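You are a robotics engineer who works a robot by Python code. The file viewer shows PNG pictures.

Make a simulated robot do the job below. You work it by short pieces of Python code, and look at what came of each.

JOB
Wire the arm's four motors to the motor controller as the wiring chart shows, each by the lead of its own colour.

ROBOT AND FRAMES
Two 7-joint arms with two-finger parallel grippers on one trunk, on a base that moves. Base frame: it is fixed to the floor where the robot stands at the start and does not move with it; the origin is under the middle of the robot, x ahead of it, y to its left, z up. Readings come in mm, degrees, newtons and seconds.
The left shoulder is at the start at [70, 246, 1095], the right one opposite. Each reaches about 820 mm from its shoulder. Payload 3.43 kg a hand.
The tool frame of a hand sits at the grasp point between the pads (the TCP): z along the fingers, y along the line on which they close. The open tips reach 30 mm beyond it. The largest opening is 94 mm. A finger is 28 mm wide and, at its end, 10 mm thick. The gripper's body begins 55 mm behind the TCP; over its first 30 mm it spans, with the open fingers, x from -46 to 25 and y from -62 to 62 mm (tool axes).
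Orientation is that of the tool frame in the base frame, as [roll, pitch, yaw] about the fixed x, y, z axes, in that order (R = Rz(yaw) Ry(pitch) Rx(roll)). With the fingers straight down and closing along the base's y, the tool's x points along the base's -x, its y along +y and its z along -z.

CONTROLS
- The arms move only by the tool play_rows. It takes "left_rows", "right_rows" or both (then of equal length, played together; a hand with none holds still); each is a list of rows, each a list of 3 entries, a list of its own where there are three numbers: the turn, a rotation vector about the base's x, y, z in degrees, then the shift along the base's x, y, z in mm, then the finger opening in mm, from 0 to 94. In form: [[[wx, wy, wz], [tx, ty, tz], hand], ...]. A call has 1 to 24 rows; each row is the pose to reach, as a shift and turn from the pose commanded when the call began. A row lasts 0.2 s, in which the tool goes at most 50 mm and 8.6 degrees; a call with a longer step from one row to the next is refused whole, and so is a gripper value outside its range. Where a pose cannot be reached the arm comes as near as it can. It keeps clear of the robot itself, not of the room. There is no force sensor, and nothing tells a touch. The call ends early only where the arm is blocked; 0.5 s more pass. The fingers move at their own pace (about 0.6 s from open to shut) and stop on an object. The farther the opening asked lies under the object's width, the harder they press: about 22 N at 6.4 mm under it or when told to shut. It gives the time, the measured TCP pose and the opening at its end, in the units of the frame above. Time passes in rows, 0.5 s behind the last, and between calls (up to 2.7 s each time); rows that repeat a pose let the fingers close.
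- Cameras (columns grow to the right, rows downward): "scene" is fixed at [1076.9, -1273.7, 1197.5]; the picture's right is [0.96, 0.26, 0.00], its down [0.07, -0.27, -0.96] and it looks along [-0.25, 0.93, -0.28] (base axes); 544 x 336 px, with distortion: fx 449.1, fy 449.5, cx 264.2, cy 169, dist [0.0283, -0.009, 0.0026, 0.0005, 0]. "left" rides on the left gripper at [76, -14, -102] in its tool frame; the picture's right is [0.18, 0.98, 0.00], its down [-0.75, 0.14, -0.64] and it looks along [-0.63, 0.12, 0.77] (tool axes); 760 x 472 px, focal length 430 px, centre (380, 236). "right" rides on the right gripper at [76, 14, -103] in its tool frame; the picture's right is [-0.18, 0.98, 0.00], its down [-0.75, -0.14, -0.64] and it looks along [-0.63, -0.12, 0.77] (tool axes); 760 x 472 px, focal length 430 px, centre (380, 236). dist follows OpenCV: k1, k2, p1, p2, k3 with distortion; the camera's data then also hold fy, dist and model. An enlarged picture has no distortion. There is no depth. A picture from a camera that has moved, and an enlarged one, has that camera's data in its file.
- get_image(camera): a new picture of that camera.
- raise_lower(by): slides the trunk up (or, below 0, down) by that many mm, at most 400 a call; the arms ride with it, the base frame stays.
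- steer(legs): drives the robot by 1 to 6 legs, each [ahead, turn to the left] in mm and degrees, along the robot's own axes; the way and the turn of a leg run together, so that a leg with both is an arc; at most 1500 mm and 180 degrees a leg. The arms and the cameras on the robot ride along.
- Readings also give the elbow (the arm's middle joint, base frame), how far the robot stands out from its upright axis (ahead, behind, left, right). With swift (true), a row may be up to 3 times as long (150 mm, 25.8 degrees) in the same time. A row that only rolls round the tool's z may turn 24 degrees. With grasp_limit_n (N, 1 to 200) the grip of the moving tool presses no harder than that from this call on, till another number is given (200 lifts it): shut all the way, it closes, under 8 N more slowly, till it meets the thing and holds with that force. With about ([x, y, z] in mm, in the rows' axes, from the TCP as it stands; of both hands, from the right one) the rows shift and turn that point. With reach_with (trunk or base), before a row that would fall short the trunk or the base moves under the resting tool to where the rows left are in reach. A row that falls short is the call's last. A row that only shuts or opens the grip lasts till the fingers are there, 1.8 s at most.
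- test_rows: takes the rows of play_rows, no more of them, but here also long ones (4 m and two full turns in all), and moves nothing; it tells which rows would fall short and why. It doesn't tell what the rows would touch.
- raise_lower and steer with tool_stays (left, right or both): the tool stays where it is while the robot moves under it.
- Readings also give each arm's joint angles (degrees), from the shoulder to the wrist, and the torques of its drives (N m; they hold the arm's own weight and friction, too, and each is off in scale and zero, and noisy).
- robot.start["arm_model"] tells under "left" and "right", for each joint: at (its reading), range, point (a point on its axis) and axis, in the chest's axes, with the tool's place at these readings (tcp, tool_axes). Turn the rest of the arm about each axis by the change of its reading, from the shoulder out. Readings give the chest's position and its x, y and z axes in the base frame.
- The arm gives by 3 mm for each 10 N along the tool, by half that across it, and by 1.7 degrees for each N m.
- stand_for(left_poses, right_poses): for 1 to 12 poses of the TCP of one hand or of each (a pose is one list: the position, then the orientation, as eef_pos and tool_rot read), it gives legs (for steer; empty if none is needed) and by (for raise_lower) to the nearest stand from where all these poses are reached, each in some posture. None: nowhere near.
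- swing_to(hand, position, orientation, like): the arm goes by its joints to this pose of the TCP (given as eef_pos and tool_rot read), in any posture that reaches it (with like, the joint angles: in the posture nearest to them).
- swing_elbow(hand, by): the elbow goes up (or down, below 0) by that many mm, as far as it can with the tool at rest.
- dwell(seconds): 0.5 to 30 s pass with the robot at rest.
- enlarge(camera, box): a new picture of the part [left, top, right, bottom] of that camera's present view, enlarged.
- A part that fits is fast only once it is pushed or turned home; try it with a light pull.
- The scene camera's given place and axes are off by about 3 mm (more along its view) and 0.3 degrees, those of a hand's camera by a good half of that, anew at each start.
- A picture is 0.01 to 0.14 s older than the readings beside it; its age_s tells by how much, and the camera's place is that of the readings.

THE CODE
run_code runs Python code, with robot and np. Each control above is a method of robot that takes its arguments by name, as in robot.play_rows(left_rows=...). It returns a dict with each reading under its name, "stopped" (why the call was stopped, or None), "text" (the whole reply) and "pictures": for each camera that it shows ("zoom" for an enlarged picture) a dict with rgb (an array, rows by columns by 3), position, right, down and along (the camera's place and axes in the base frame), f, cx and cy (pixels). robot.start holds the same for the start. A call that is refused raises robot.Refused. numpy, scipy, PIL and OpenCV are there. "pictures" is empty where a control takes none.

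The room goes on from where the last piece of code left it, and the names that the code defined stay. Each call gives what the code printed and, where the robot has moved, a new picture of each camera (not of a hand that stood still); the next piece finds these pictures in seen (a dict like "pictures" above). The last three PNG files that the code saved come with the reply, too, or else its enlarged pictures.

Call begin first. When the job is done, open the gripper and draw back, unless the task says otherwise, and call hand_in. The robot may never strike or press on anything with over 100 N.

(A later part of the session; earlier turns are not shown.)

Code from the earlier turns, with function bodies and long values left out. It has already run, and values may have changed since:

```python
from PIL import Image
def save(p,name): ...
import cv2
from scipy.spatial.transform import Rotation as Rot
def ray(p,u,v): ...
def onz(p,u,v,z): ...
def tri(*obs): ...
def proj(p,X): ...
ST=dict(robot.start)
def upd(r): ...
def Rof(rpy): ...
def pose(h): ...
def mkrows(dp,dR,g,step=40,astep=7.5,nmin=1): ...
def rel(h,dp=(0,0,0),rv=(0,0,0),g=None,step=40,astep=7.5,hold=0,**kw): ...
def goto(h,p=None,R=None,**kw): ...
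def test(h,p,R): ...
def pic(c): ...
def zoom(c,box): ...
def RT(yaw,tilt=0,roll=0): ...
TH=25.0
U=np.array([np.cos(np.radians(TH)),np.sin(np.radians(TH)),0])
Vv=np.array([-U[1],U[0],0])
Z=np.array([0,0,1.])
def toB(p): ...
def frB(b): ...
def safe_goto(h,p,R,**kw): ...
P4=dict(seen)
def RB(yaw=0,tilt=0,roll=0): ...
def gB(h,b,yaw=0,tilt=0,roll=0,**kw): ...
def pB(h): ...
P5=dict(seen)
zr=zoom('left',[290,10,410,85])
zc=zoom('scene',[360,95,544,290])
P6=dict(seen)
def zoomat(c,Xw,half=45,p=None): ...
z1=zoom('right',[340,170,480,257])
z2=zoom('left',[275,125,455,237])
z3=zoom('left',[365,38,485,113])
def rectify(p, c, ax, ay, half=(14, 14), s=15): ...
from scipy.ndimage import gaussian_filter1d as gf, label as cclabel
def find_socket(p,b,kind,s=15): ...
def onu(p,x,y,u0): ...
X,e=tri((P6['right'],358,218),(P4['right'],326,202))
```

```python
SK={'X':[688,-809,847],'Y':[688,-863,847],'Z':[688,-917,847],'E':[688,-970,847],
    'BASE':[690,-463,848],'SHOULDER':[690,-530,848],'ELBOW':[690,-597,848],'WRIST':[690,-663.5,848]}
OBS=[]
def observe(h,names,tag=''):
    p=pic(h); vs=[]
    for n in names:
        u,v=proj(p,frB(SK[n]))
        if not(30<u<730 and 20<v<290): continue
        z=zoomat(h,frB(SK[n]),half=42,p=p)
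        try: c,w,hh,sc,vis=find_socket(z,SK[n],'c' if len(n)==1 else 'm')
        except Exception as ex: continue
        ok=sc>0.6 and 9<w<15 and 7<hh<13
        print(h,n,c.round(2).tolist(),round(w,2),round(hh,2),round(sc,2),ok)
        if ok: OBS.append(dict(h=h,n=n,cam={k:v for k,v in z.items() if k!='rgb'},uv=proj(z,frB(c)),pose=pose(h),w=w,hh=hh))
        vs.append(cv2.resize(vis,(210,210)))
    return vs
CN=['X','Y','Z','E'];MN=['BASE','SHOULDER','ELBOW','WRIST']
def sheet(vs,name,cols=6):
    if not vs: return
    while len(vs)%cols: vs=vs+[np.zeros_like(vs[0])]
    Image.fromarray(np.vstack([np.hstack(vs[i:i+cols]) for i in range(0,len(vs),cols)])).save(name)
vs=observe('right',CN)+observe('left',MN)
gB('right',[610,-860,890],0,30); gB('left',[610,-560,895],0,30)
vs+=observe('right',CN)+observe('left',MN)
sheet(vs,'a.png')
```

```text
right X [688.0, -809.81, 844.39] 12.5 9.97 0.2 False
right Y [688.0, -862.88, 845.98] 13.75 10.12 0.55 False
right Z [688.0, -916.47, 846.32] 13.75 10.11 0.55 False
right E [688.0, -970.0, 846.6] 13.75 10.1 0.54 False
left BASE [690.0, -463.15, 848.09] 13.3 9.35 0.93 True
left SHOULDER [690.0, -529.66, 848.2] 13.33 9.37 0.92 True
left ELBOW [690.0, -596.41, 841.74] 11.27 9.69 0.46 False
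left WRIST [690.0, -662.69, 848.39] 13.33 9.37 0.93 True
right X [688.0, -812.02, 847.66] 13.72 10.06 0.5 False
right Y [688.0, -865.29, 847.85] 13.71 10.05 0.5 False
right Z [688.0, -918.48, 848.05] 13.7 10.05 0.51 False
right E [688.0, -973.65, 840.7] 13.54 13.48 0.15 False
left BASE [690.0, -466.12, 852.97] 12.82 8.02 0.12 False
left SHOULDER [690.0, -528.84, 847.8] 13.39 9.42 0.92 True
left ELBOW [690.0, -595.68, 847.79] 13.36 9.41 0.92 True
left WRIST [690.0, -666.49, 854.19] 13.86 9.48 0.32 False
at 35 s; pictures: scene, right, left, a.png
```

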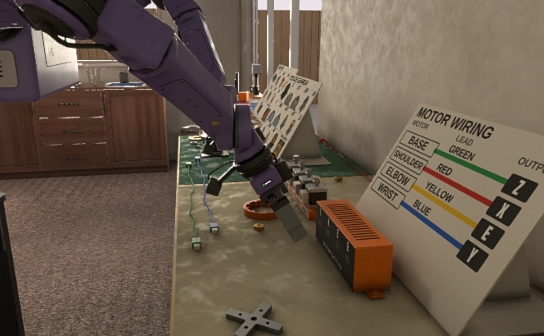

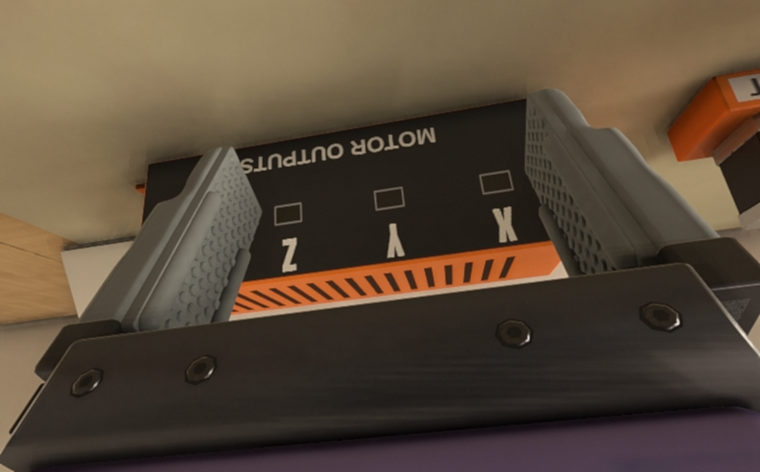

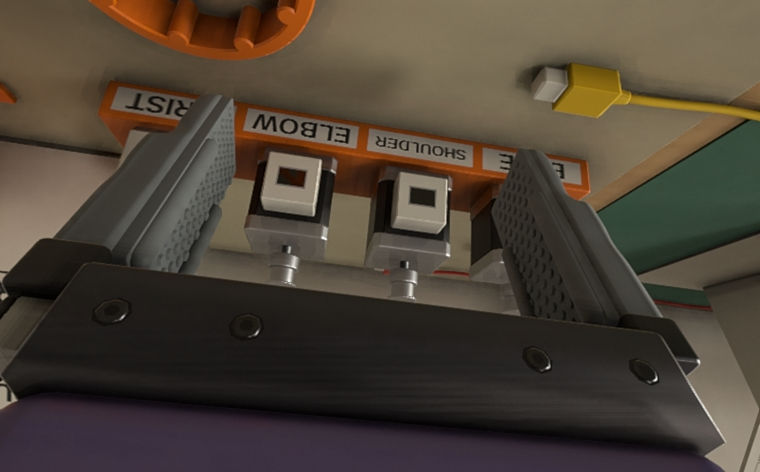

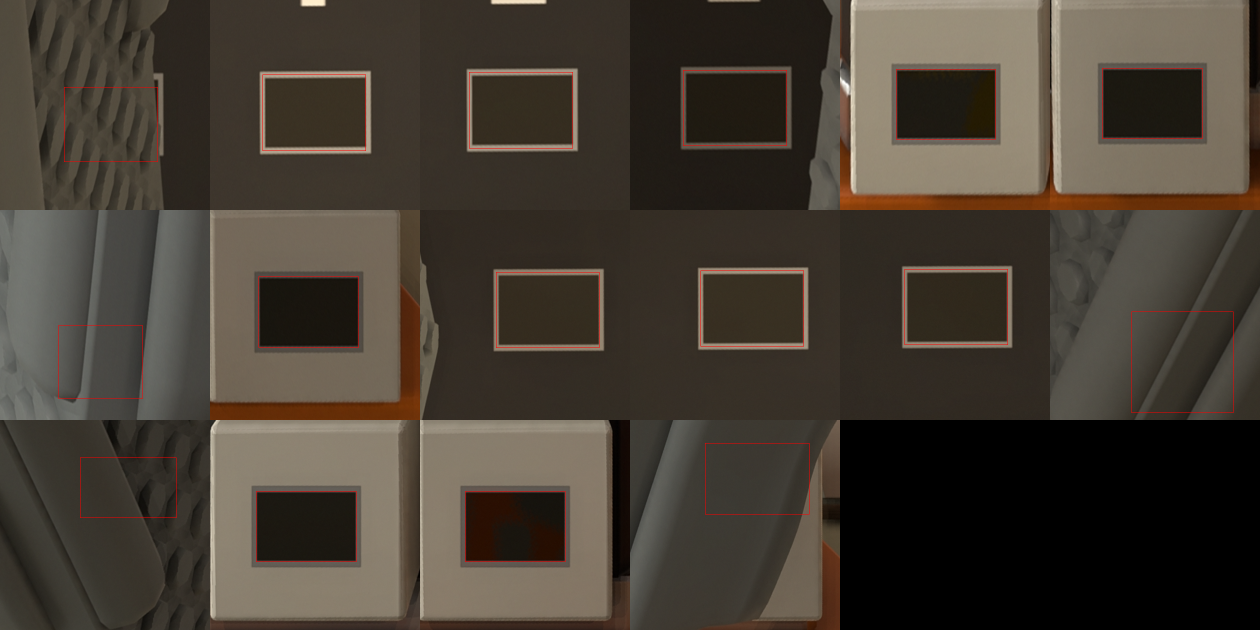

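```python
def find_socket(p,b,kind,s=15):
    im,xs,ys=rectify(p,frB(b),-Vv,-Z,(14,14),s)
    g=im.astype(float).mean(2)
    W,H=(13.8,10.0) if kind=='c' else (13.3,9.4)
    T=np.zeros((int((H+4)*s),int((W+4)*s)),np.float32)
    if kind=='c': cv2.rectangle(T,(2*s,2*s),(int((W+2)*s),int((H+2)*s)),1,int(0.6*s)); T=cv2.GaussianBlur(T,(0,0),0.25*s)
    else: T[:]=1; T[2*s:int((H+2)*s),2*s:int((W+2)*s)]=0
    m=cv2.matchTemplate(g.astype(np.float32),T,cv2.TM_CCOEFF_NORMED); _,sc,_,(x0,y0)=cv2.minMaxLoc(m)
    cx=x0+T.shape[1]//2; cy=y0+T.shape[0]//2
    px=gf(g[cy-2*s:cy+2*s].mean(0),1.5); py=gf(g[:,cx-3*s:cx+3*s].mean(1),1.5)
    def edges(pf,c,h):
        d=np.gradient(pf); out=[]
        for sg in(-1,1):
            a,bb=sorted([int(c+sg*(h-1.5)*s),int(c+sg*(h+1.5)*s)]); a=max(a,1); bb=min(bb,len(pf)-2)
            f=(pf if kind=='c' else sg*d)[a:bb]
            f=np.clip(f-(f.min()+0.4*(f.max()-f.min())),0,None)
            out.append(((np.arange(a,bb)*f).sum()/f.sum()+.5)/s-14)
        return out
    ex=edges(px,cx,W/2); ey=edges(py,cy,H/2)
    c=np.array([b[0],b[1]-np.mean(ex),b[2]-np.mean(ey)])
    vis=im.copy(); cv2.rectangle(vis,(int((ex[0]+14)*s),int((ey[0]+14)*s)),(int((ex[1]+14)*s),int((ey[1]+14)*s)),(255,0,0),2)
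    return c,ex[1]-ex[0],ey[1]-ey[0],sc,vis
def observe(h,names,tag=''):
    p=pic(h); vs=[]
    for n in names:
        u,v=proj(p,frB(SK[n]))
        if not(30<u<730 and 20<v<290): continue
        z=zoomat(h,frB(SK[n]),half=42,p=p)
        try: c,w,hh,sc,vis=find_socket(z,SK[n],'c' if len(n)==1 else 'm')
        except Exception as ex: continue
        ok=sc>0.8 and 12.5<w<14.6 and 8.5<hh<10.8
        if ok:
            print(h,n,c.round(2).tolist(),round(w,2),round(hh,2),round(sc,2))
            OBS.append(dict(h=h,n=n,cam={k:v for k,v in z.items() if k!='rgb'},uv=proj(z,frB(c)),pose=pose(h),w=w,hh=hh))
            vs.append(cv2.resize(vis,(210,210)))
    return vs
SK['X'][1]=-811; SK['Y'][1]=-864; SK['Z'][1]=-917.5; SK['E'][1]=-971
observe('right',CN)
views_r=[([600,-890,930],0,10),([640,-840,920],0,-5),([625,-945,900],0,12),([620,-850,900],-28,15),([620,-930,900],28,15),([645,-917,895],0,5),([560,-890,900],0,20)]
views_l=[([630,-630,920],0,0),([640,-496,915],0,-5),([625,-496,900],0,15),([620,-560,900],-28,15),([620,-630,900],25,15),([645,-563,895],0,5),([560,-500,900],0,20)]
for a,b in zip(views_r,views_l):
    print(a,b)
    if gB('right',*a): observe('right',CN)
    if gB('left',*b): observe('left',MN)
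```

```text
right X [688.0, -812.16, 847.67] 14.01 10.06 0.94
right Y [688.0, -865.44, 847.86] 13.99 10.05 0.94
right Z [688.0, -918.62, 848.05] 13.98 10.05 0.95
([600, -890, 930], 0, 10) ([630, -630, 920], 0, 0)
right Y [688.0, -864.74, 848.43] 13.91 9.98 0.96
right Z [688.0, -917.62, 848.63] 13.9 9.98 0.96
right E [688.0, -970.45, 848.79] 13.87 9.97 0.95
left BASE [690.0, -462.18, 846.92] 13.45 9.44 0.96
left ELBOW [690.0, -595.83, 847.62] 13.36 9.37 0.96
left WRIST [690.0, -662.39, 847.99] 13.31 9.35 0.96
([640, -840, 920], 0, -5) ([640, -496, 915], 0, -5)
goto err [ 0.1 -3.7  1.1] 0.1 time: 38.3
left_eef_pos: [837.2, -307.3, 920.5]
left_tool_rot: [-179.7, -0.1, -154.8]
left_grip_width: 93.8
left_joint angles: [90.3, -12.7, 51.4, 40.8, -36.4, -77.9, 68.9]
left_joint torques: [19.47, -0.52, 5.45, -3.46, -0.04, 0.0, -0.03]
left_elbow: [536.2, -209.1, 1229.5]
right_eef_pos: [935.1, -
right X [688.0, -812.53, 846.5] 14.05 10.06 0.94
right Y [688.0, -865.88, 846.85] 14.0 10.04 0.95
left BASE [690.0, -462.41, 842.74] 13.74 9.67 0.95
left SHOULDER [690.0, -530.8, 842.86] 13.71 9.66 0.95
([625, -945, 900], 0, 12) ([625, -496, 900], 0, 15)
right X [688.0, -809.91, 847.36] 14.02 10.03 0.93
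right Z [688.0, -916.29, 847.73] 13.96 10.01 0.95
right E [688.0, -969.32, 847.9] 13.93 10.0 0.95
left BASE [690.0, -463.99, 846.1] 13.49 9.48 0.96
left SHOULDER [690.0, -531.41, 846.35] 13.49 9.5 0.96
([620, -850, 900], -28, 15) ([620, -560, 900], -28, 15)
goto err [ 2.9 -0.9 -0.5] 0.4 time: 43.5
left_eef_pos: [776.4, -186.3, 900.5]
left_tool_rot: [179.6, 14.9, -155.2]
left_grip_width: 93.8
left_joint angles: [108.0, 7.6, 36.3, 82.9, -64.3, -44.6, 78.7]
left_joint torques: [19.46, 0.87, 6.23, -3.4, -0.2, -0.03, 0.0]
left_elbow: [500.4, -115.0, 1305.0]
right_eef_pos: [924.0, -509.2
right Y [688.0, -862.26, 847.06] 13.91 9.99 0.95
right Z [688.0, -915.09, 847.34] 13.87 9.98 0.96
right E [688.0, -967.84, 847.59] 13.85 9.96 0.96
left BASE [690.0, -461.28, 845.16] 13.51 9.53 0.96
left ELBOW [690.0, -596.53, 845.45] 13.52 9.47 0.96
left WRIST [690.0, -664.23, 845.58] 13.57 9.56 0.96
([620, -930, 900], 28, 15) ([620, -630, 900], 25, 15)
right X [688.0, -811.89, 847.63] 14.02 10.03 0.95
right Y [688.0, -865.16, 847.71] 14.0 10.02 0.95
right Z [688.0, -918.35, 847.82] 13.98 10.01 0.95
left SHOULDER [690.0, -527.7, 847.14] 13.34 9.37 0.96
left ELBOW [690.0, -594.48, 847.19] 13.38 9.4 0.96
([645, -917, 895], 0, 5) ([645, -563, 895], 0, 5)
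right Y [688.0, -862.73, 845.08] 14.35 10.19 0.82
right Z [688.0, -916.84, 845.35] 14.19 10.18 0.89
right E [688.0, -970.75, 845.57] 14.15 10.16 0.91
left SHOULDER [690.0, -529.53, 847.44] 13.41 9.45 0.96
left ELBOW [690.0, -596.59, 847.5] 13.42 9.45 0.96
([560, -890, 900], 0, 20) ([560, -500, 900], 0, 20)
right Y [688.0, -864.03, 847.87] 13.96 10.03 0.95
right Z [688.0, -917.08, 847.93] 13.95 10.02 0.95
right E [688.0, -970.12, 847.98] 13.94 10.02 0.96
left BASE [690.0, -462.89, 846.85] 13.38 9.41 0.96
left SHOULDER [690.0, -529.72, 846.93] 13.37 9.4 0.96
at 54 s; pictures: scene, right, left, 167_zoom.png, 168_zoom.png, 169_zoom.png
```

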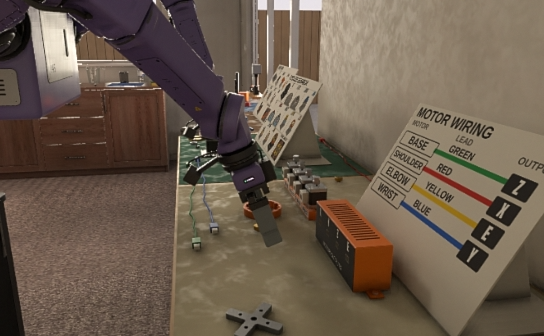

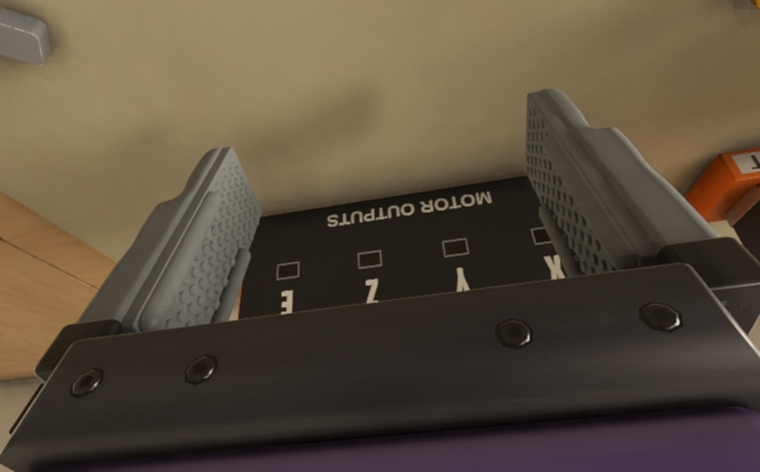

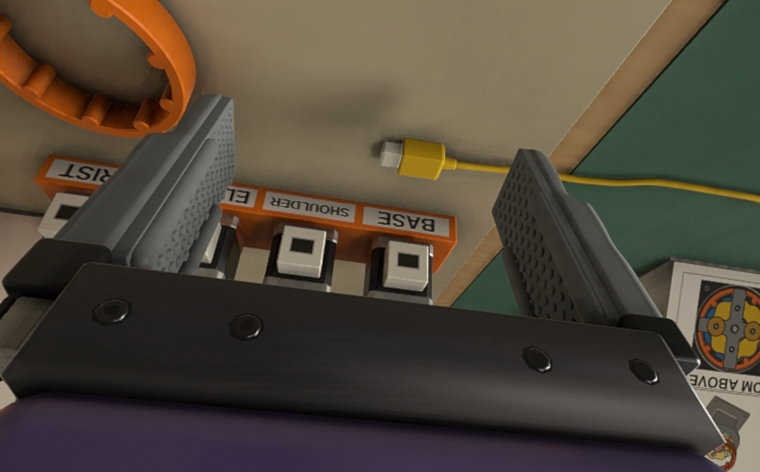

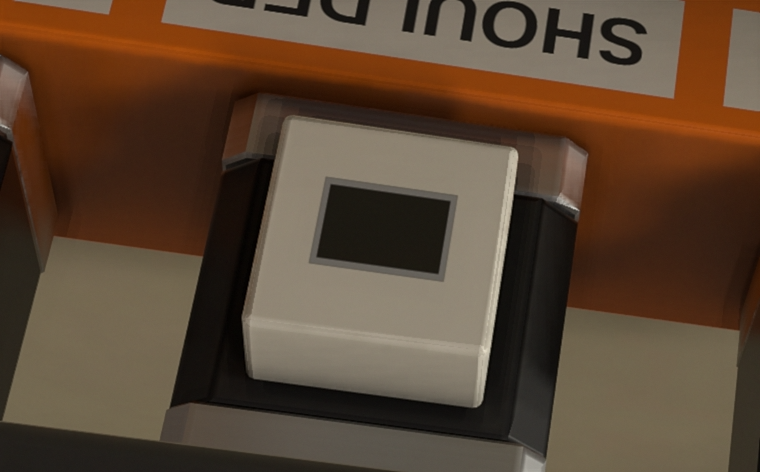

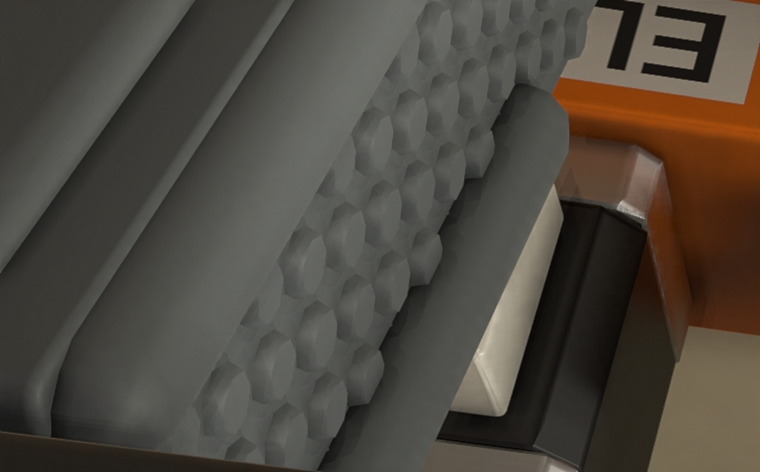

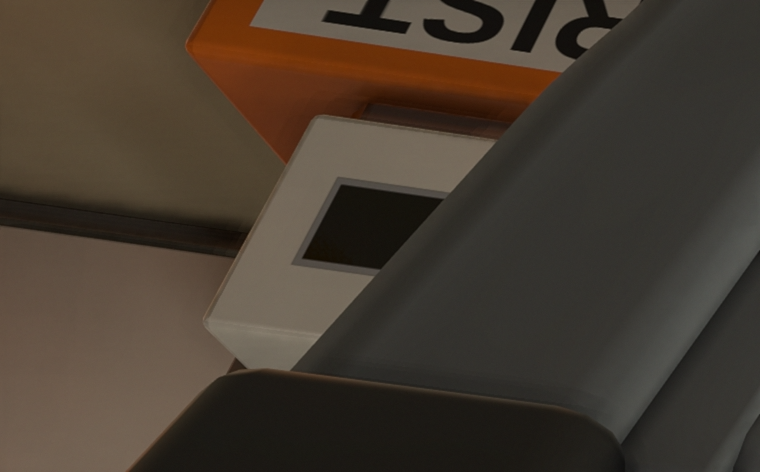

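```python
from scipy.optimize import least_squares
def camR(c):
    M=np.array([c['right'],c['down'],c['along']],float).T
    u,s,vt=np.linalg.svd(M); return u@vt
def adj(c,d):  # d: 3 shift (cam axes, mm), 3 rot (cam axes, deg)
    R=camR(c); R2=R@Rot.from_rotvec(d[3:],degrees=True).as_matrix()
    o=dict(c); o['position']=np.array(c['position'])+R@np.array(d[:3]); o['right'],o['down'],o['along']=R2.T; return o
def prep(O):
    for o in O:
        if 'pts' in o: continue
        u0=688 if len(o['n'])==1 else 690
        c=onu(o['cam'],*o['uv'],u0)
        o['pts']=np.array([proj(o['cam'],frB(c+d)) for d in ([0,o['w']/2,0],[0,-o['w']/2,0],[0,0,o['hh']/2],[0,0,-o['hh']/2])])
        o['view']=(o['h'],tuple(np.round(o['cam']['position'],1)))
prep(OBS)
def fit(h,names,sp=0.5,sa=0.15):
    O=[o for o in OBS if o['h']==h and o['n'] in names]; views=sorted(set(o['view'] for o in O))
    def sock(x,i):
        a=np.radians(x[4]); ax=np.array([-np.sin(a),np.cos(a),0]); return x[:3]-ax*x[3]*(i-1.5),ax
    def res(x):
        r=[]
        for o in O:
            k=views.index(o['view']); d=x[13+6*k:19+6*k]
            # noise about the TCP
            p=o['pose'][0]; Rn=Rot.from_rotvec(d[3:],degrees=True).as_matrix()
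            c=adj(o['cam'],x[7:13]); c['position']=p+d[:3]+Rn@(c['position']-p)
            for kk in('right','down','along'): c[kk]=Rn@c[kk]
            s,ax=sock(x,names.index(o['n']))
            P=[s+ax*x[5]/2,s-ax*x[5]/2,s+Z*x[6]/2,s-Z*x[6]/2]
            r+=list((np.array([proj(c,frB(q)) for q in P])-o['pts']).ravel()/0.7)
        r+=list(x[7:10]/1.5)+list(x[10:13]/0.17)
        for k in range(len(views)): r+=list(x[13+6*k:16+6*k]/sp)+list(x[16+6*k:19+6*k]/sa)
        return np.array(r)
    c0=np.mean([SK[n] for n in names],0)
    x0=np.r_[c0,abs(SK[names[0]][1]-SK[names[1]][1]),0,13.5,9.7,np.zeros(6+6*len(views))]
    s=least_squares(res,x0); x=s.x; C=np.linalg.inv(s.jac.T@s.jac)
    np.set_printoptions(precision=2)
    print(h,'row',x[:7],'sd',np.sqrt(np.diag(C))[:7]); print(' mount',x[7:13],np.sqrt(np.diag(C))[7:13]); print(x[13:].reshape(-1,6)); print('rms',np.sqrt(np.mean(s.fun[:8*len(O)]**2))*0.7)
    return x,{n:sock(x,i)[0] for i,n in enumerate(names)}
xr,skr=fit('right',CN); xl,skl=fit('left',MN); print(skr,skl)
```

```text
right row [ 688.85 -890.81  848.62   52.4     0.13   13.78    9.89] sd [0.61 0.73 0.92 0.22 0.15 0.06 0.05]
 mount [ 0.42  1.71  3.34  0.09 -0.01  0.05] [0.81 0.85 1.03 0.12 0.11 0.1 ]
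[[ 0.31 -0.1  -0.23 -0.05 -0.    0.04]
 [ 0.05  0.74 -0.81  0.04  0.1   0.02]
 [ 0.21 -1.3   0.62 -0.03 -0.04 -0.11]
 [-0.71  0.04 -0.33 -0.03  0.11  0.04]
 [-0.53  0.55  0.53  0.07  0.02  0.03]
 [-0.37 -0.59  0.12 -0.    0.02 -0.  ]
 [-0.24  0.35 -0.16 -0.01  0.01  0.03]
 [ 1.29  0.3   0.25 -0.02 -0.11 -0.07]]
rms 0.1616668629418632
left row [ 688.04 -560.46  848.91   65.93    0.21   13.2     9.29] sd [0.6  0.77 0.87 0.19 0.13 0.04 0.04]
 mount [ 1.57  0.71  1.07  0.04  0.17 -0.04] [0.8  0.82 0.86 0.12 0.1  0.09]
[[ 0.16 -0.31  0.42  0.01 -0.09 -0.07]
 [-0.63 -0.77 -0.39 -0.1   0.16  0.02]
 [ 0.04 -0.33 -0.18 -0.06  0.   -0.03]
 [ 0.15  1.12 -0.05  0.13  0.01  0.02]
 [ 0.65 -0.35  0.32  0.09 -0.02  0.07]
 [ 1.01  0.59  0.1   0.02 -0.14  0.05]
 [-0.64  0.25 -0.59 -0.04  0.05  0.08]
 [ 0.41 -0.22  0.34  0.01 -0.06  0.  ]
 [-1.15  0.02  0.02 -0.01  0.1  -0.06]]
rms 0.13249638329917104
{'X': array([ 688.67, -812.21,  848.62]), 'Y': array([ 688.79, -864.61,  848.62]), 'Z': array([ 688.91, -917.  ,  848.62]), 'E': array([ 689.03, -969.4 ,  848.62])} {'BASE': array([ 687.68, -461.56,  848.91]), 'SHOULDER': array([ 687.92, -527.49,  848.91]), 'ELBOW': array([ 688.16, -593.43,  848.91]), 'WRIST': array([ 688.41, -659.36,  848.91])}
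at 54 s; pictures: none, as the robot has not moved
```

```python
MOUNT={'right':xr[7:13].copy(),'left':xl[7:13].copy()}
SK.update(skr); SK.update(skl)
def cpic(h):
    p=pic(h); return adj(p,MOUNT[h]) if h in MOUNT else p
def czoomat(h,Xw,half=42,p=None):
    z=zoomat(h,Xw,half,p); return adj(z,MOUNT[h]) if h in MOUNT else z
gB('left',[520,-400,990],20,0); gB('right',[500,-830,980],-20,0)
gB('left',[434,-205,930],90,0); gB('right',[439,-765,930],-90,0)
print(ST['left_joint angles'],ST['right_joint angles'])
ZL=[czoomat('left',frB([434,-193,814]))]; ZR=[czoomat('right',frB([439,-779,814]))]
save(ZL[0],'a.png'); save(ZR[0],'b.png')
```

```text
[149.1, 36.1, -10.8, 122.6, -48.6, -33.1, 122.1] [135.5, 20.0, 19.9, 125.2, -56.8, -36.0, 162.7]
at 62 s; pictures: scene, right, left, a.png, b.png
```

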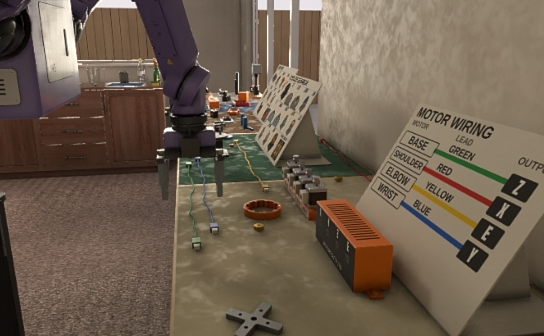

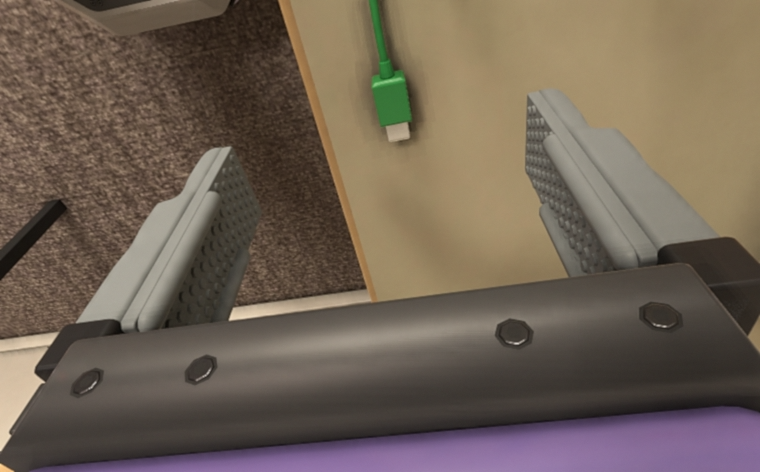

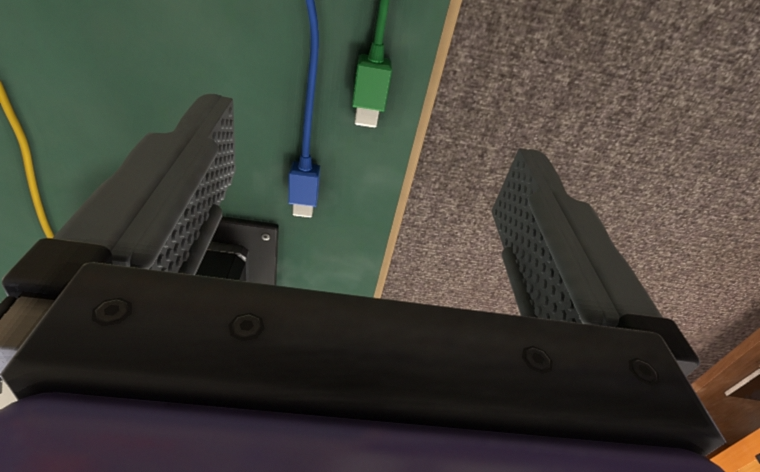

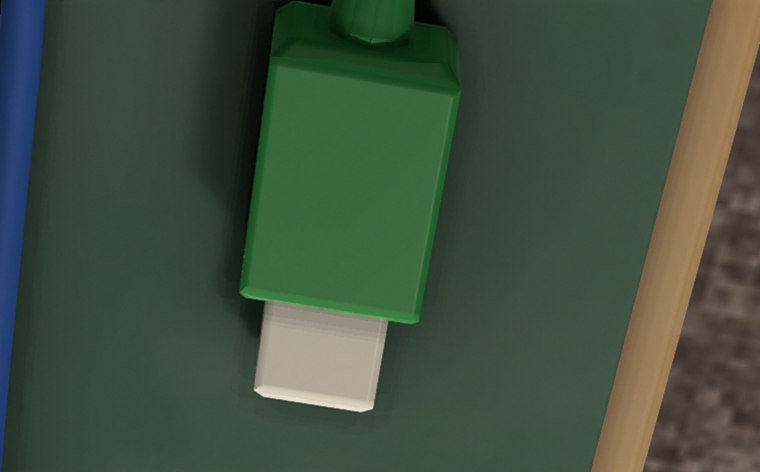

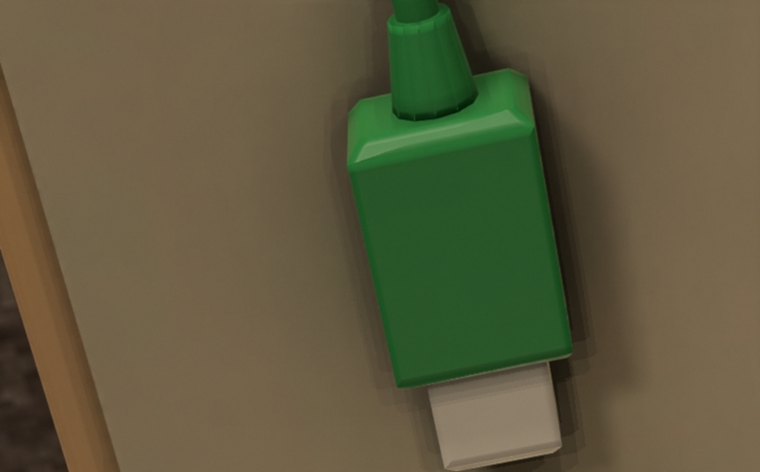

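```python
G=frB([439,-782,814])
ZR=[czoomat('right',G,48)]
gB('right',[439,-760,880],-90,0); ZR.append(czoomat('right',G,55))
gB('right',[445,-760,875],-45,10); ZR.append(czoomat('right',G,55))
gB('right',[430,-780,880],0,10); ZR.append(czoomat('right',G,55))
gB('right',[470,-790,900],0,-10); ZR.append(czoomat('right',G,55))
Image.fromarray(np.vstack([np.hstack([z['rgb'] for z in ZR[:2]]),np.hstack([z['rgb'] for z in ZR[2:4]])])).save('a.png'); save(ZR[4],'b.png')
```

```text
at 69 s; pictures: scene, right, a.png, b.png
```

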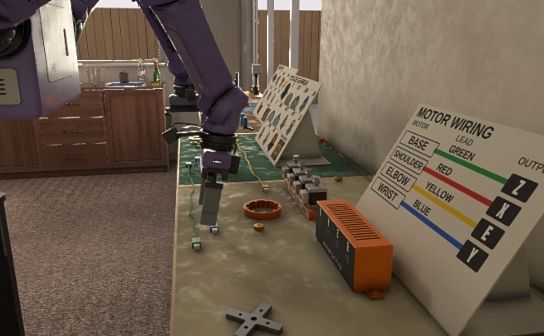

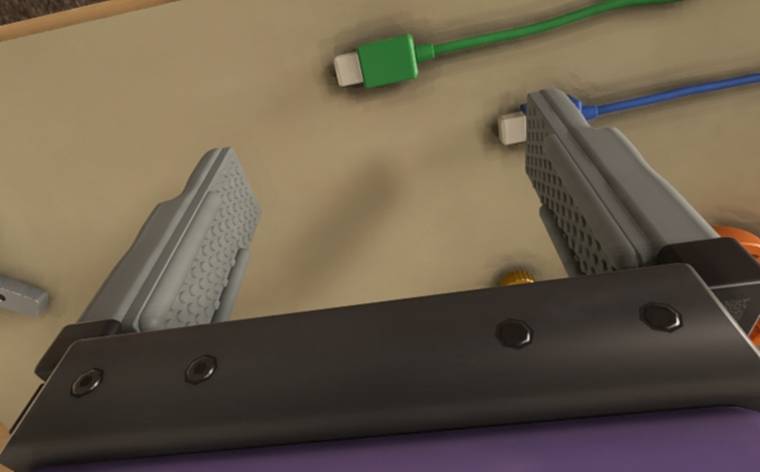

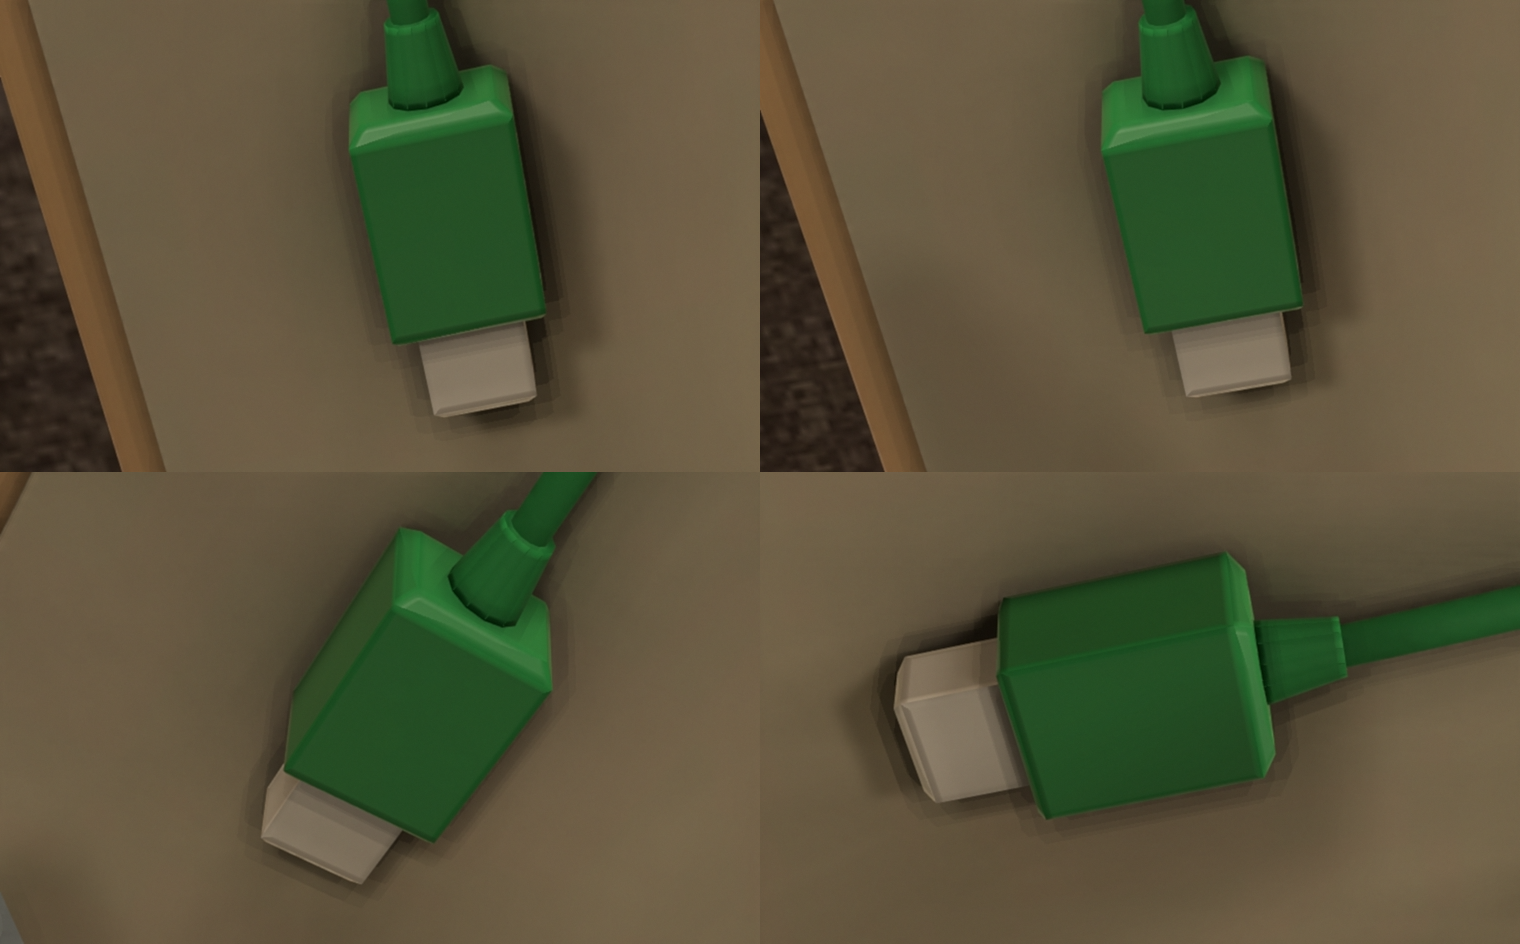

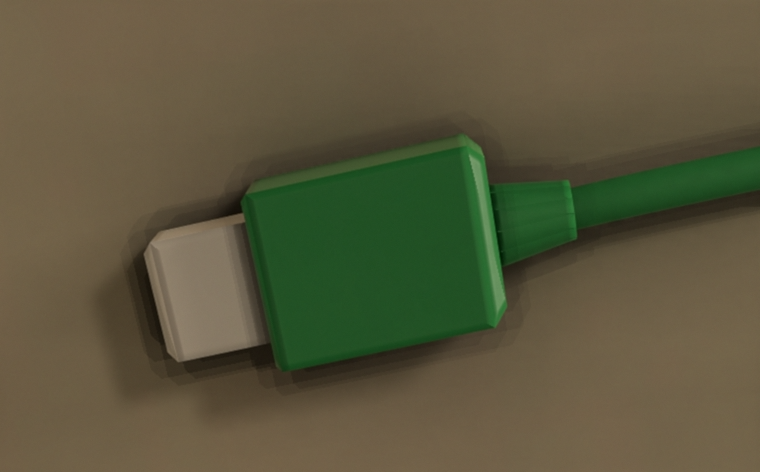

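```python
from scipy.spatial import ConvexHull
from scipy.ndimage import map_coordinates
DIM=dict(L=24.,W=18.,H=13.,l=11.,w=12.,h=8.,cr=1.8,cn=1.0)
def ring_(x,W,H,c):
    return [[x,sy*(W/2-a),sz*(H/2-b)] for sy in(-1,1) for sz in(-1,1) for a,b in((0,c),(c,0))]
def plugverts(D):
    B=ring_(0,D['W']-1,D['H']-1,.3)+ring_(-.6,D['W'],D['H'],.5)+ring_(-D['L']+D['cr'],D['W'],D['H'],.5)+ring_(-D['L'],D['W']-2*D['cr'],D['H']-2*D['cr'],.3)
    N=ring_(-1,D['w'],D['h'],.3)+ring_(D['l']-D['cn'],D['w'],D['h'],.3)+ring_(D['l'],D['w']-2*D['cn'],D['h']-2*D['cn'],.2)
    S_=[[-D['L']+dx,r*np.cos(a),r*np.sin(a)] for dx,r in((0,5),(-40,4.5)) for a in np.linspace(0,2*np.pi,12,endpoint=False)]
    return np.array(B),np.array(N),np.array(S_)
def projN(p,X):
    q=X-np.array(p['position']); z=q@np.array(p['along'])
    return np.c_[p['cx']+p['f']*(q@np.array(p['right']))/z,p['cy']+p['f']*(q@np.array(p['down']))/z]
def inside(hull,pts,m=0):
    return np.all(pts@hull.equations[:,:2].T+hull.equations[:,2]<m,axis=1)
def samples(p,T,D,step=7,mask=None):
    # T=(t,Rm) plug->world; returns list of (part,i,j,a)
    t,Rm=T; B,N,S_=plugverts(D); out=[]
    pb,pn,ps=[projN(p,X@Rm.T+t) for X in(B,N,S_)]
    hb,hn,hs=ConvexHull(pb),ConvexHull(pn),ConvexHull(ps)
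    front=(np.array(p['position'])-t)@Rm[:,0]>0
    for part,P,hh in((0,pb,hb),(1,pn,hn)):
        vs=hh.vertices
        for i,j in zip(vs,np.roll(vs,-1)):
            Ln=np.linalg.norm(P[j]-P[i])
            if Ln<step*1.2: continue
            n=int(Ln/step)
            for a in (np.arange(n)+.5)/n:
                q=(P[i]*(1-a)+P[j]*a)[None]
                if not(8<q[0,0]<p['rgb'].shape[1]-8 and 8<q[0,1]<p['rgb'].shape[0]-8): continue
                if part==0 and (inside(hs,q)[0] or (front and inside(hn,q,4)[0])): continue
                if part==1 and inside(hb,q,6)[0]: continue
                if mask is not None and not mask(part,(B,N)[part][i]*(1-a)+(B,N)[part][j]*a): continue
                out.append((part,i,j,a))
    return out
def evalS(p,T,D,Sm):
    t,Rm=T; V=plugverts(D)[:2]; P=[projN(p,X@Rm.T+t) for X in V]
    A=np.array([P[k][i] for k,i,j,a in Sm]);Bq=np.array([P[k][j] for k,i,j,a in Sm]);a=np.array([s[3] for s in Sm])[:,None]
    d=Bq-A; d/=np.linalg.norm(d,axis=1)[:,None]
    return A*(1-a)+Bq*a,np.c_[d[:,1],-d[:,0]]
def feats(p):
    if 'ft' not in p:
        im=cv2.GaussianBlur(p['rgb'].astype(np.float32),(0,0),1.2); s=im.sum(2,keepdims=True)+25
        p['ft']=np.dstack([im/s*400,np.log(s)*22])
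    return p['ft']
def search(p,q,n,rad):
    F=feats(p); ts=np.arange(-rad-1,rad+1.01,.5); pts=q[:,None]+n[:,None]*ts[None,:,None]
    tn=np.c_[-n[:,1],n[:,0]]
    pr_=np.mean([np.stack([map_coordinates(F[...,k],[pts[...,1]+o*tn[:,None,1]-.5,pts[...,0]+o*tn[:,None,0]-.5],order=1,mode='nearest') for k in range(4)],-1) for o in(-2,0,2)],0)
    g=np.linalg.norm(pr_[:,4:]-pr_[:,:-4],axis=2); tt=ts[2:-2]
    gw=g*np.exp(-.5*(tt/(rad*1.0))**2); k=gw.argmax(1)
    return q+n*tt[k][:,None],g[np.arange(len(k)),k]
def overlay(p,T,D,E=None):
    im=p['rgb'].copy(); t,Rm=T
    for X in plugverts(D)[:2]:
        P=projN(p,X@Rm.T+t); h=ConvexHull(P)
        cv2.polylines(im,[np.round((P[h.vertices]-.5)*8).astype(np.int32)],True,(255,0,255),1,cv2.LINE_AA,3)
    if E is not None:
        for e in E: cv2.circle(im,(int(e[0]),int(e[1])),1,(255,255,0),-1)
    return im
def Tflat(b,yaw,pitch=0,roll=0): return frB(b),Rot.from_euler('xyz',[roll,pitch,TH+yaw],degrees=True).as_matrix()
# initial from nose tip and rear picks
tipw,e1=tri((ZR[0],485,406),(ZR[3],915,280),(ZR[4],166,301)); print(toB(tipw),e1)
rw,e2=tri((ZR[0],433,135),(ZR[3],1249-760,702-472),(ZR[4],478,236)); print(toB(rw),e2)
```

```text
[ 434.22 -771.51  870.4 ] [15.35 32.94 24.28]
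[ 444.42 -772.91  813.44] [2.56 1.42 1.23]
at 69 s; pictures: none, as the robot has not moved
```

```python
tipw,e1=tri((ZR[0],485,406),(ZR[3],915-760,752-472),(ZR[4],166,301)); print(toB(tipw),e1)
keys=['L','W','H','l','w','h','cr','cn']
nv=len(ZR)
tb=toB(tipw); x=np.r_[tb[0]+.3,tb[1]+10.5,tb[2]-3.5,-92,0,0,[DIM[k] for k in keys],np.zeros(3*nv)]
def unpack(x,k):
    D=dict(zip(keys,x[6:14])); return Tflat(x[:3]+x[14+3*k:17+3*k],*x[3:6]),D
for rad in(30,22,15,10,6,4,3):
    data=[]
    for k,p in enumerate(ZR):
        T,D=unpack(x,k); Sm=samples(p,T,D); q,n=evalS(p,T,D,Sm); E,g=search(p,q,n,rad); data.append((Sm,E,g))
    def res(x):
        r=[]
        for k,p in enumerate(ZR):
            T,D=unpack(x,k); Sm,E,g=data[k]; q,n=evalS(p,T,D,Sm); r+=list(((q-E)*n).sum(1))
        return np.r_[r,x[14:]/0.6*3,(x[12]-1.8)*5,(x[13]-1)*5]
    s=least_squares(res,x,loss='soft_l1',f_scale=max(1,rad/5)); x=s.x
    print(rad,x[:14],np.median(np.abs(s.fun)))
print(x[14:].reshape(-1,3))
ims=[overlay(p,*unpack(x,k),data[k][1]) for k,p in enumerate(ZR)]
Image.fromarray(np.vstack([np.hstack(ims[1:3]),np.hstack(ims[3:5])])).save('a.png')
```

```text
[ 445.01 -805.94  810.66] [2.28 1.03 1.28]
30 [ 445.5  -795.48  807.12  -89.31    0.02    0.89   24.21   17.22   13.65   11.7    12.28    8.51    2.05    1.29] 0.8268527241599933
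22 [ 445.24 -795.23  807.77  -89.08    0.35    1.03   24.1    17.     13.68   11.55   12.03    8.71    1.66    1.07] 0.6103651759066809
15 [ 445.27 -795.2   807.9   -89.08    0.23    0.94   24.09   17.01   13.67   11.54   12.      8.75    1.63    1.09] 0.543118411248024
10 [ 445.31 -795.21  807.96  -89.06    0.27    0.77   24.07   17.06   13.6    11.55   12.      8.73    1.62    1.09] 0.46979964744062086
6 [ 445.38 -795.26  807.96  -89.05    0.28    0.53   24.04   17.1    13.55   11.57   12.01    8.7     1.61    1.1 ] 0.42347425644863435
4 [ 445.44 -795.36  807.86  -89.07    0.25    0.45   24.03   17.14   13.53   11.6    12.03    8.69    1.58    1.12] 0.4005179492060819
3 [ 445.47 -795.44  807.76  -89.08    0.28    0.41   23.99   17.16   13.53   11.62   12.04    8.68    1.52    1.12] 0.43099622703416307
[[ 0.83 -1.27  0.09]
 [ 0.38 -0.3   0.26]
 [ 0.01  0.03  0.13]
 [-1.73  1.3  -0.25]
 [-0.39  0.19 -5.05]]
at 69 s; pictures: a.png
```

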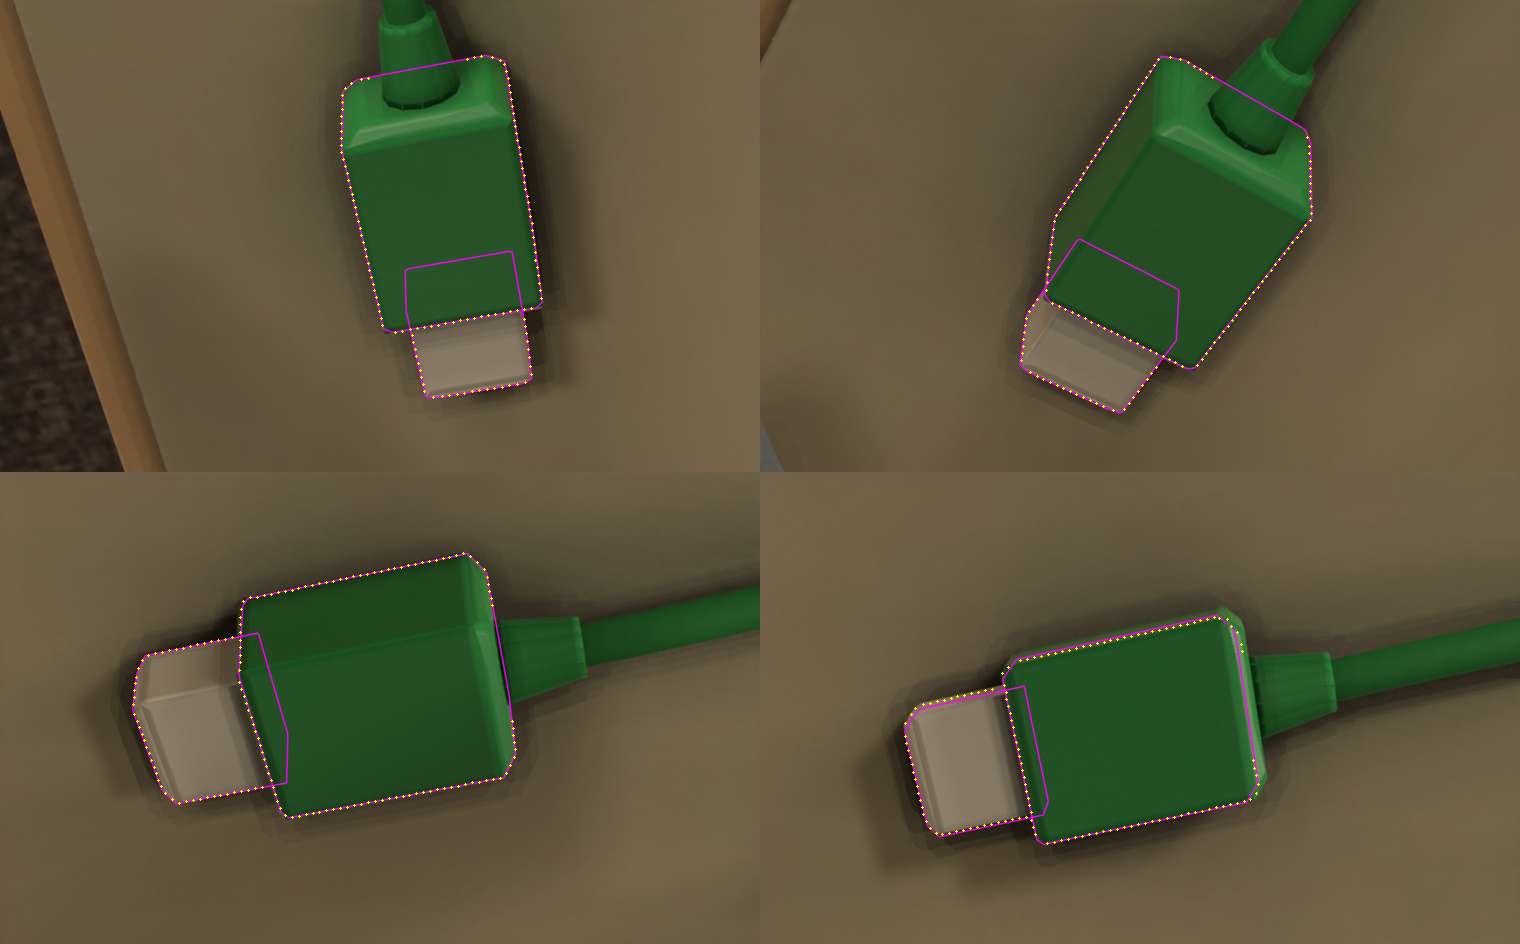

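```python
ZR4=ZR[:4]; x=x[:26].copy()
for rad in(6,4,3,3):
    data=[]
    for k,p in enumerate(ZR4):
        T,D=unpack(x,k); Sm=samples(p,T,D); q,n=evalS(p,T,D,Sm); E,g=search(p,q,n,rad); data.append((Sm,E,g))
    def res(x):
        r=[]
        for k,p in enumerate(ZR4):
            T,D=unpack(x,k); Sm,E,g=data[k]; q,n=evalS(p,T,D,Sm); r+=list(((q-E)*n).sum(1))
        return np.r_[r,x[14:]/0.6*1,(x[12]-1.8)*2,(x[13]-1)*2]
    s=least_squares(res,x,loss='soft_l1',f_scale=1); x=s.x
print(x[:14],np.median(np.abs(s.fun))); print(x[14:].reshape(-1,3))
DIM=dict(zip(keys,x[6:14])); GR=x[:6].copy()
def fitplug(ps,T0,free='xyw',rads=(30,20,12,7,4,3),mask=None,prior=None,D=None):
    # free: subset of x y z (shift in plug axes) r p w (roll pitch yaw)
    D=D or DIM; idx=['xyzrpw'.index(c) for c in free]; t0,R0_=T0
    def TT(y):
        d=np.zeros(6); d[idx]=y
        return t0+R0_@d[:3],R0_@Rot.from_euler('xyz',d[3:],degrees=True).as_matrix()
    y=np.zeros(len(idx))
    for rad in rads:
        data=[]
        for p in ps:
            T=TT(y); Sm=samples(p,T,D,mask=mask); q,n=evalS(p,T,D,Sm); E,g=search(p,q,n,rad); data.append((Sm,E))
        def res(y):
            r=[]
            for p,(Sm,E) in zip(ps,data):
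                q,n=evalS(p,TT(y),D,Sm); r+=list(((q-E)*n).sum(1))
            if prior is not None: r+=list(y/np.array(prior))
            return np.array(r)
        s=least_squares(res,y,loss='cauchy',f_scale=max(1,rad/4)); y=s.x
    T=TT(y)
    return T,np.median(np.abs(s.fun)),[overlay(p,T,D,d[1]) for p,d in zip(ps,data)]
def Bof(T):
    e=Rot.from_matrix(T[1]).as_euler('xyz',degrees=True); return np.r_[toB(T[0]),(e[2]-TH+180)%360-180,e[1],e[0]]
ZP=x[2]
print(onz(ZL[0],329,308,ZP+6.7),toB(onz(ZL[0],329,308,ZP+6.7)),toB(onz(ZL[0],366,76,ZP+6.7)))
```

```text
[ 445.8  -796.44  806.49  -89.      0.28   -0.15   24.2    17.39   13.46   11.59   12.12    8.79    1.53    1.05] 0.01633020547593809
[[ 0.46 -1.01 -0.16]
 [ 0.01 -0.12  0.28]
 [ 0.18  0.06  0.04]
 [-1.27  2.06 -0.15]]
[472.35  16.69 813.19] [ 435.15 -184.5   813.19] [ 435.53 -206.51  813.19]
at 69 s; pictures: none, as the robot has not moved
```

```python
gB('right',[470,-850,900],0,0)
ps=pic('scene'); p,R=pose('right')
z=zoomat('scene',p+np.array([0,0,30]),half=55,p=ps)
c=p+R.apply([0,-52,0])
im,xs,ys=rectify(z,c+np.array([0,0,30]),U,-Z,(70,80),5)
im=im.copy()
for dx in(-14,0,14): cv2.line(im,(int((dx+70)*5),0),(int((dx+70)*5),799),(255,0,0),1)
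for dz in(0,30): cv2.line(im,(0,int((dz+30+80)*5)),(699,int((dz+30+80)*5)),(0,255,0),1)
Image.fromarray(im).save('a.png')
```

```text
at 70 s; pictures: scene, right, a.png
```

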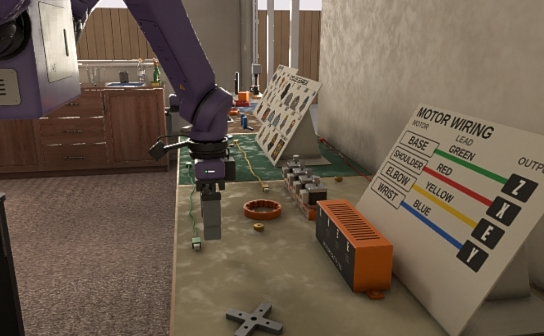

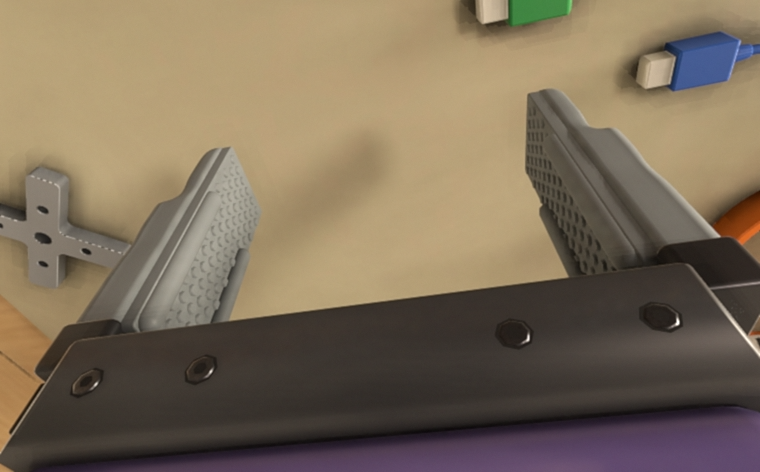

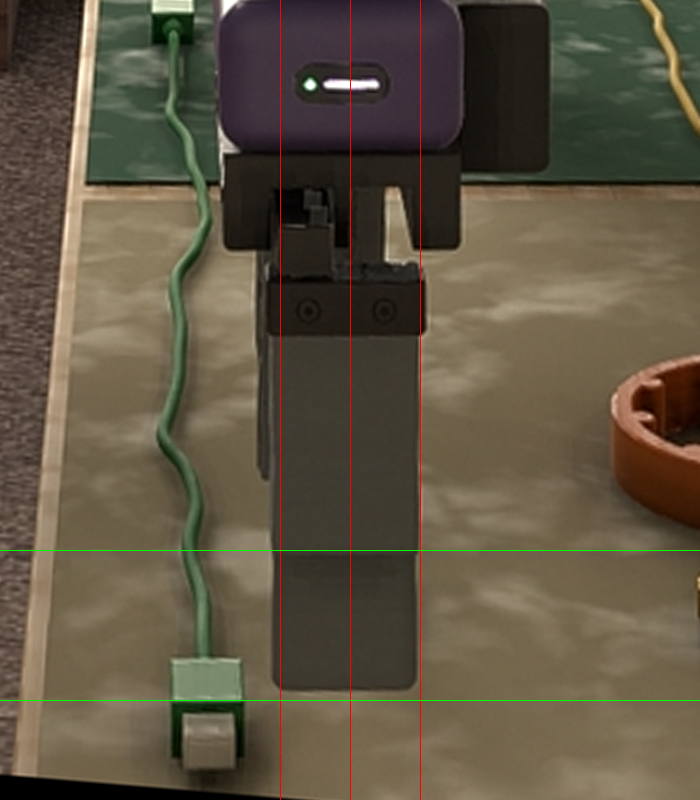

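```python
def intool(h,X):
    p,R=pose(h); return R.inv().apply(np.array(X)-p)
c=cpic('right')
for uv in[(527,95),(232,148),(527,168),(261,210)]:
    o,d=ray(c,*uv); p,R=pose('right'); o=intool('right',o); d=R.inv().apply(d)
    t=((47 if uv[0]>400 else -47)-o[1])/d[1]; print('tip corner',o+t*d)
BACK=18.0
def above(h,b,yaw,z,g=None):
    f=np.array([np.cos(np.radians(yaw)),np.sin(np.radians(yaw)),0])
    return gB(h,np.r_[(np.array(b[:3])-BACK*f)[:2],z],yaw,0,g=g)
def lookplug(h,b,yaw,free='xyw',rads=(30,20,12,7,4,3),name=None):
    T0=Tflat(b[:3],yaw); z=czoomat(h,T0[0]-T0[1][:,0]*7,58)
    T,m,ims=fitplug([z],T0,free,rads)
    if name: Image.fromarray(ims[0]).save(name)
    print(h,'plug',Bof(T),'res',round(m,2)); return T
gB('right',[446,-790,900],-45,0,g=50)
above('right',[445.8,-796,0],-89,865,g=50)
above('left',[435,-184.5,0],91,865,g=50)
TR=lookplug('right',[445.8,-796.4,806.8],-89,'xyzw',name='a.png')
TL=lookplug('left',[435,-184.5,806.8],91,'xyzw',name='b.png')
```

```text
tip corner [16.68 47.   20.33]
tip corner [ 12.79 -47.    28.27]
tip corner [-6.31 47.   17.77]
tip corner [-13.76 -47.    28.97]
right plug [ 445.56 -796.43  807.13  -89.07    0.      0.  ] res 0.17
left plug [ 435.02 -184.42  805.32   91.19    0.      0.  ] res 0.44
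at 75 s; pictures: scene, right, left, a.png, b.png
```

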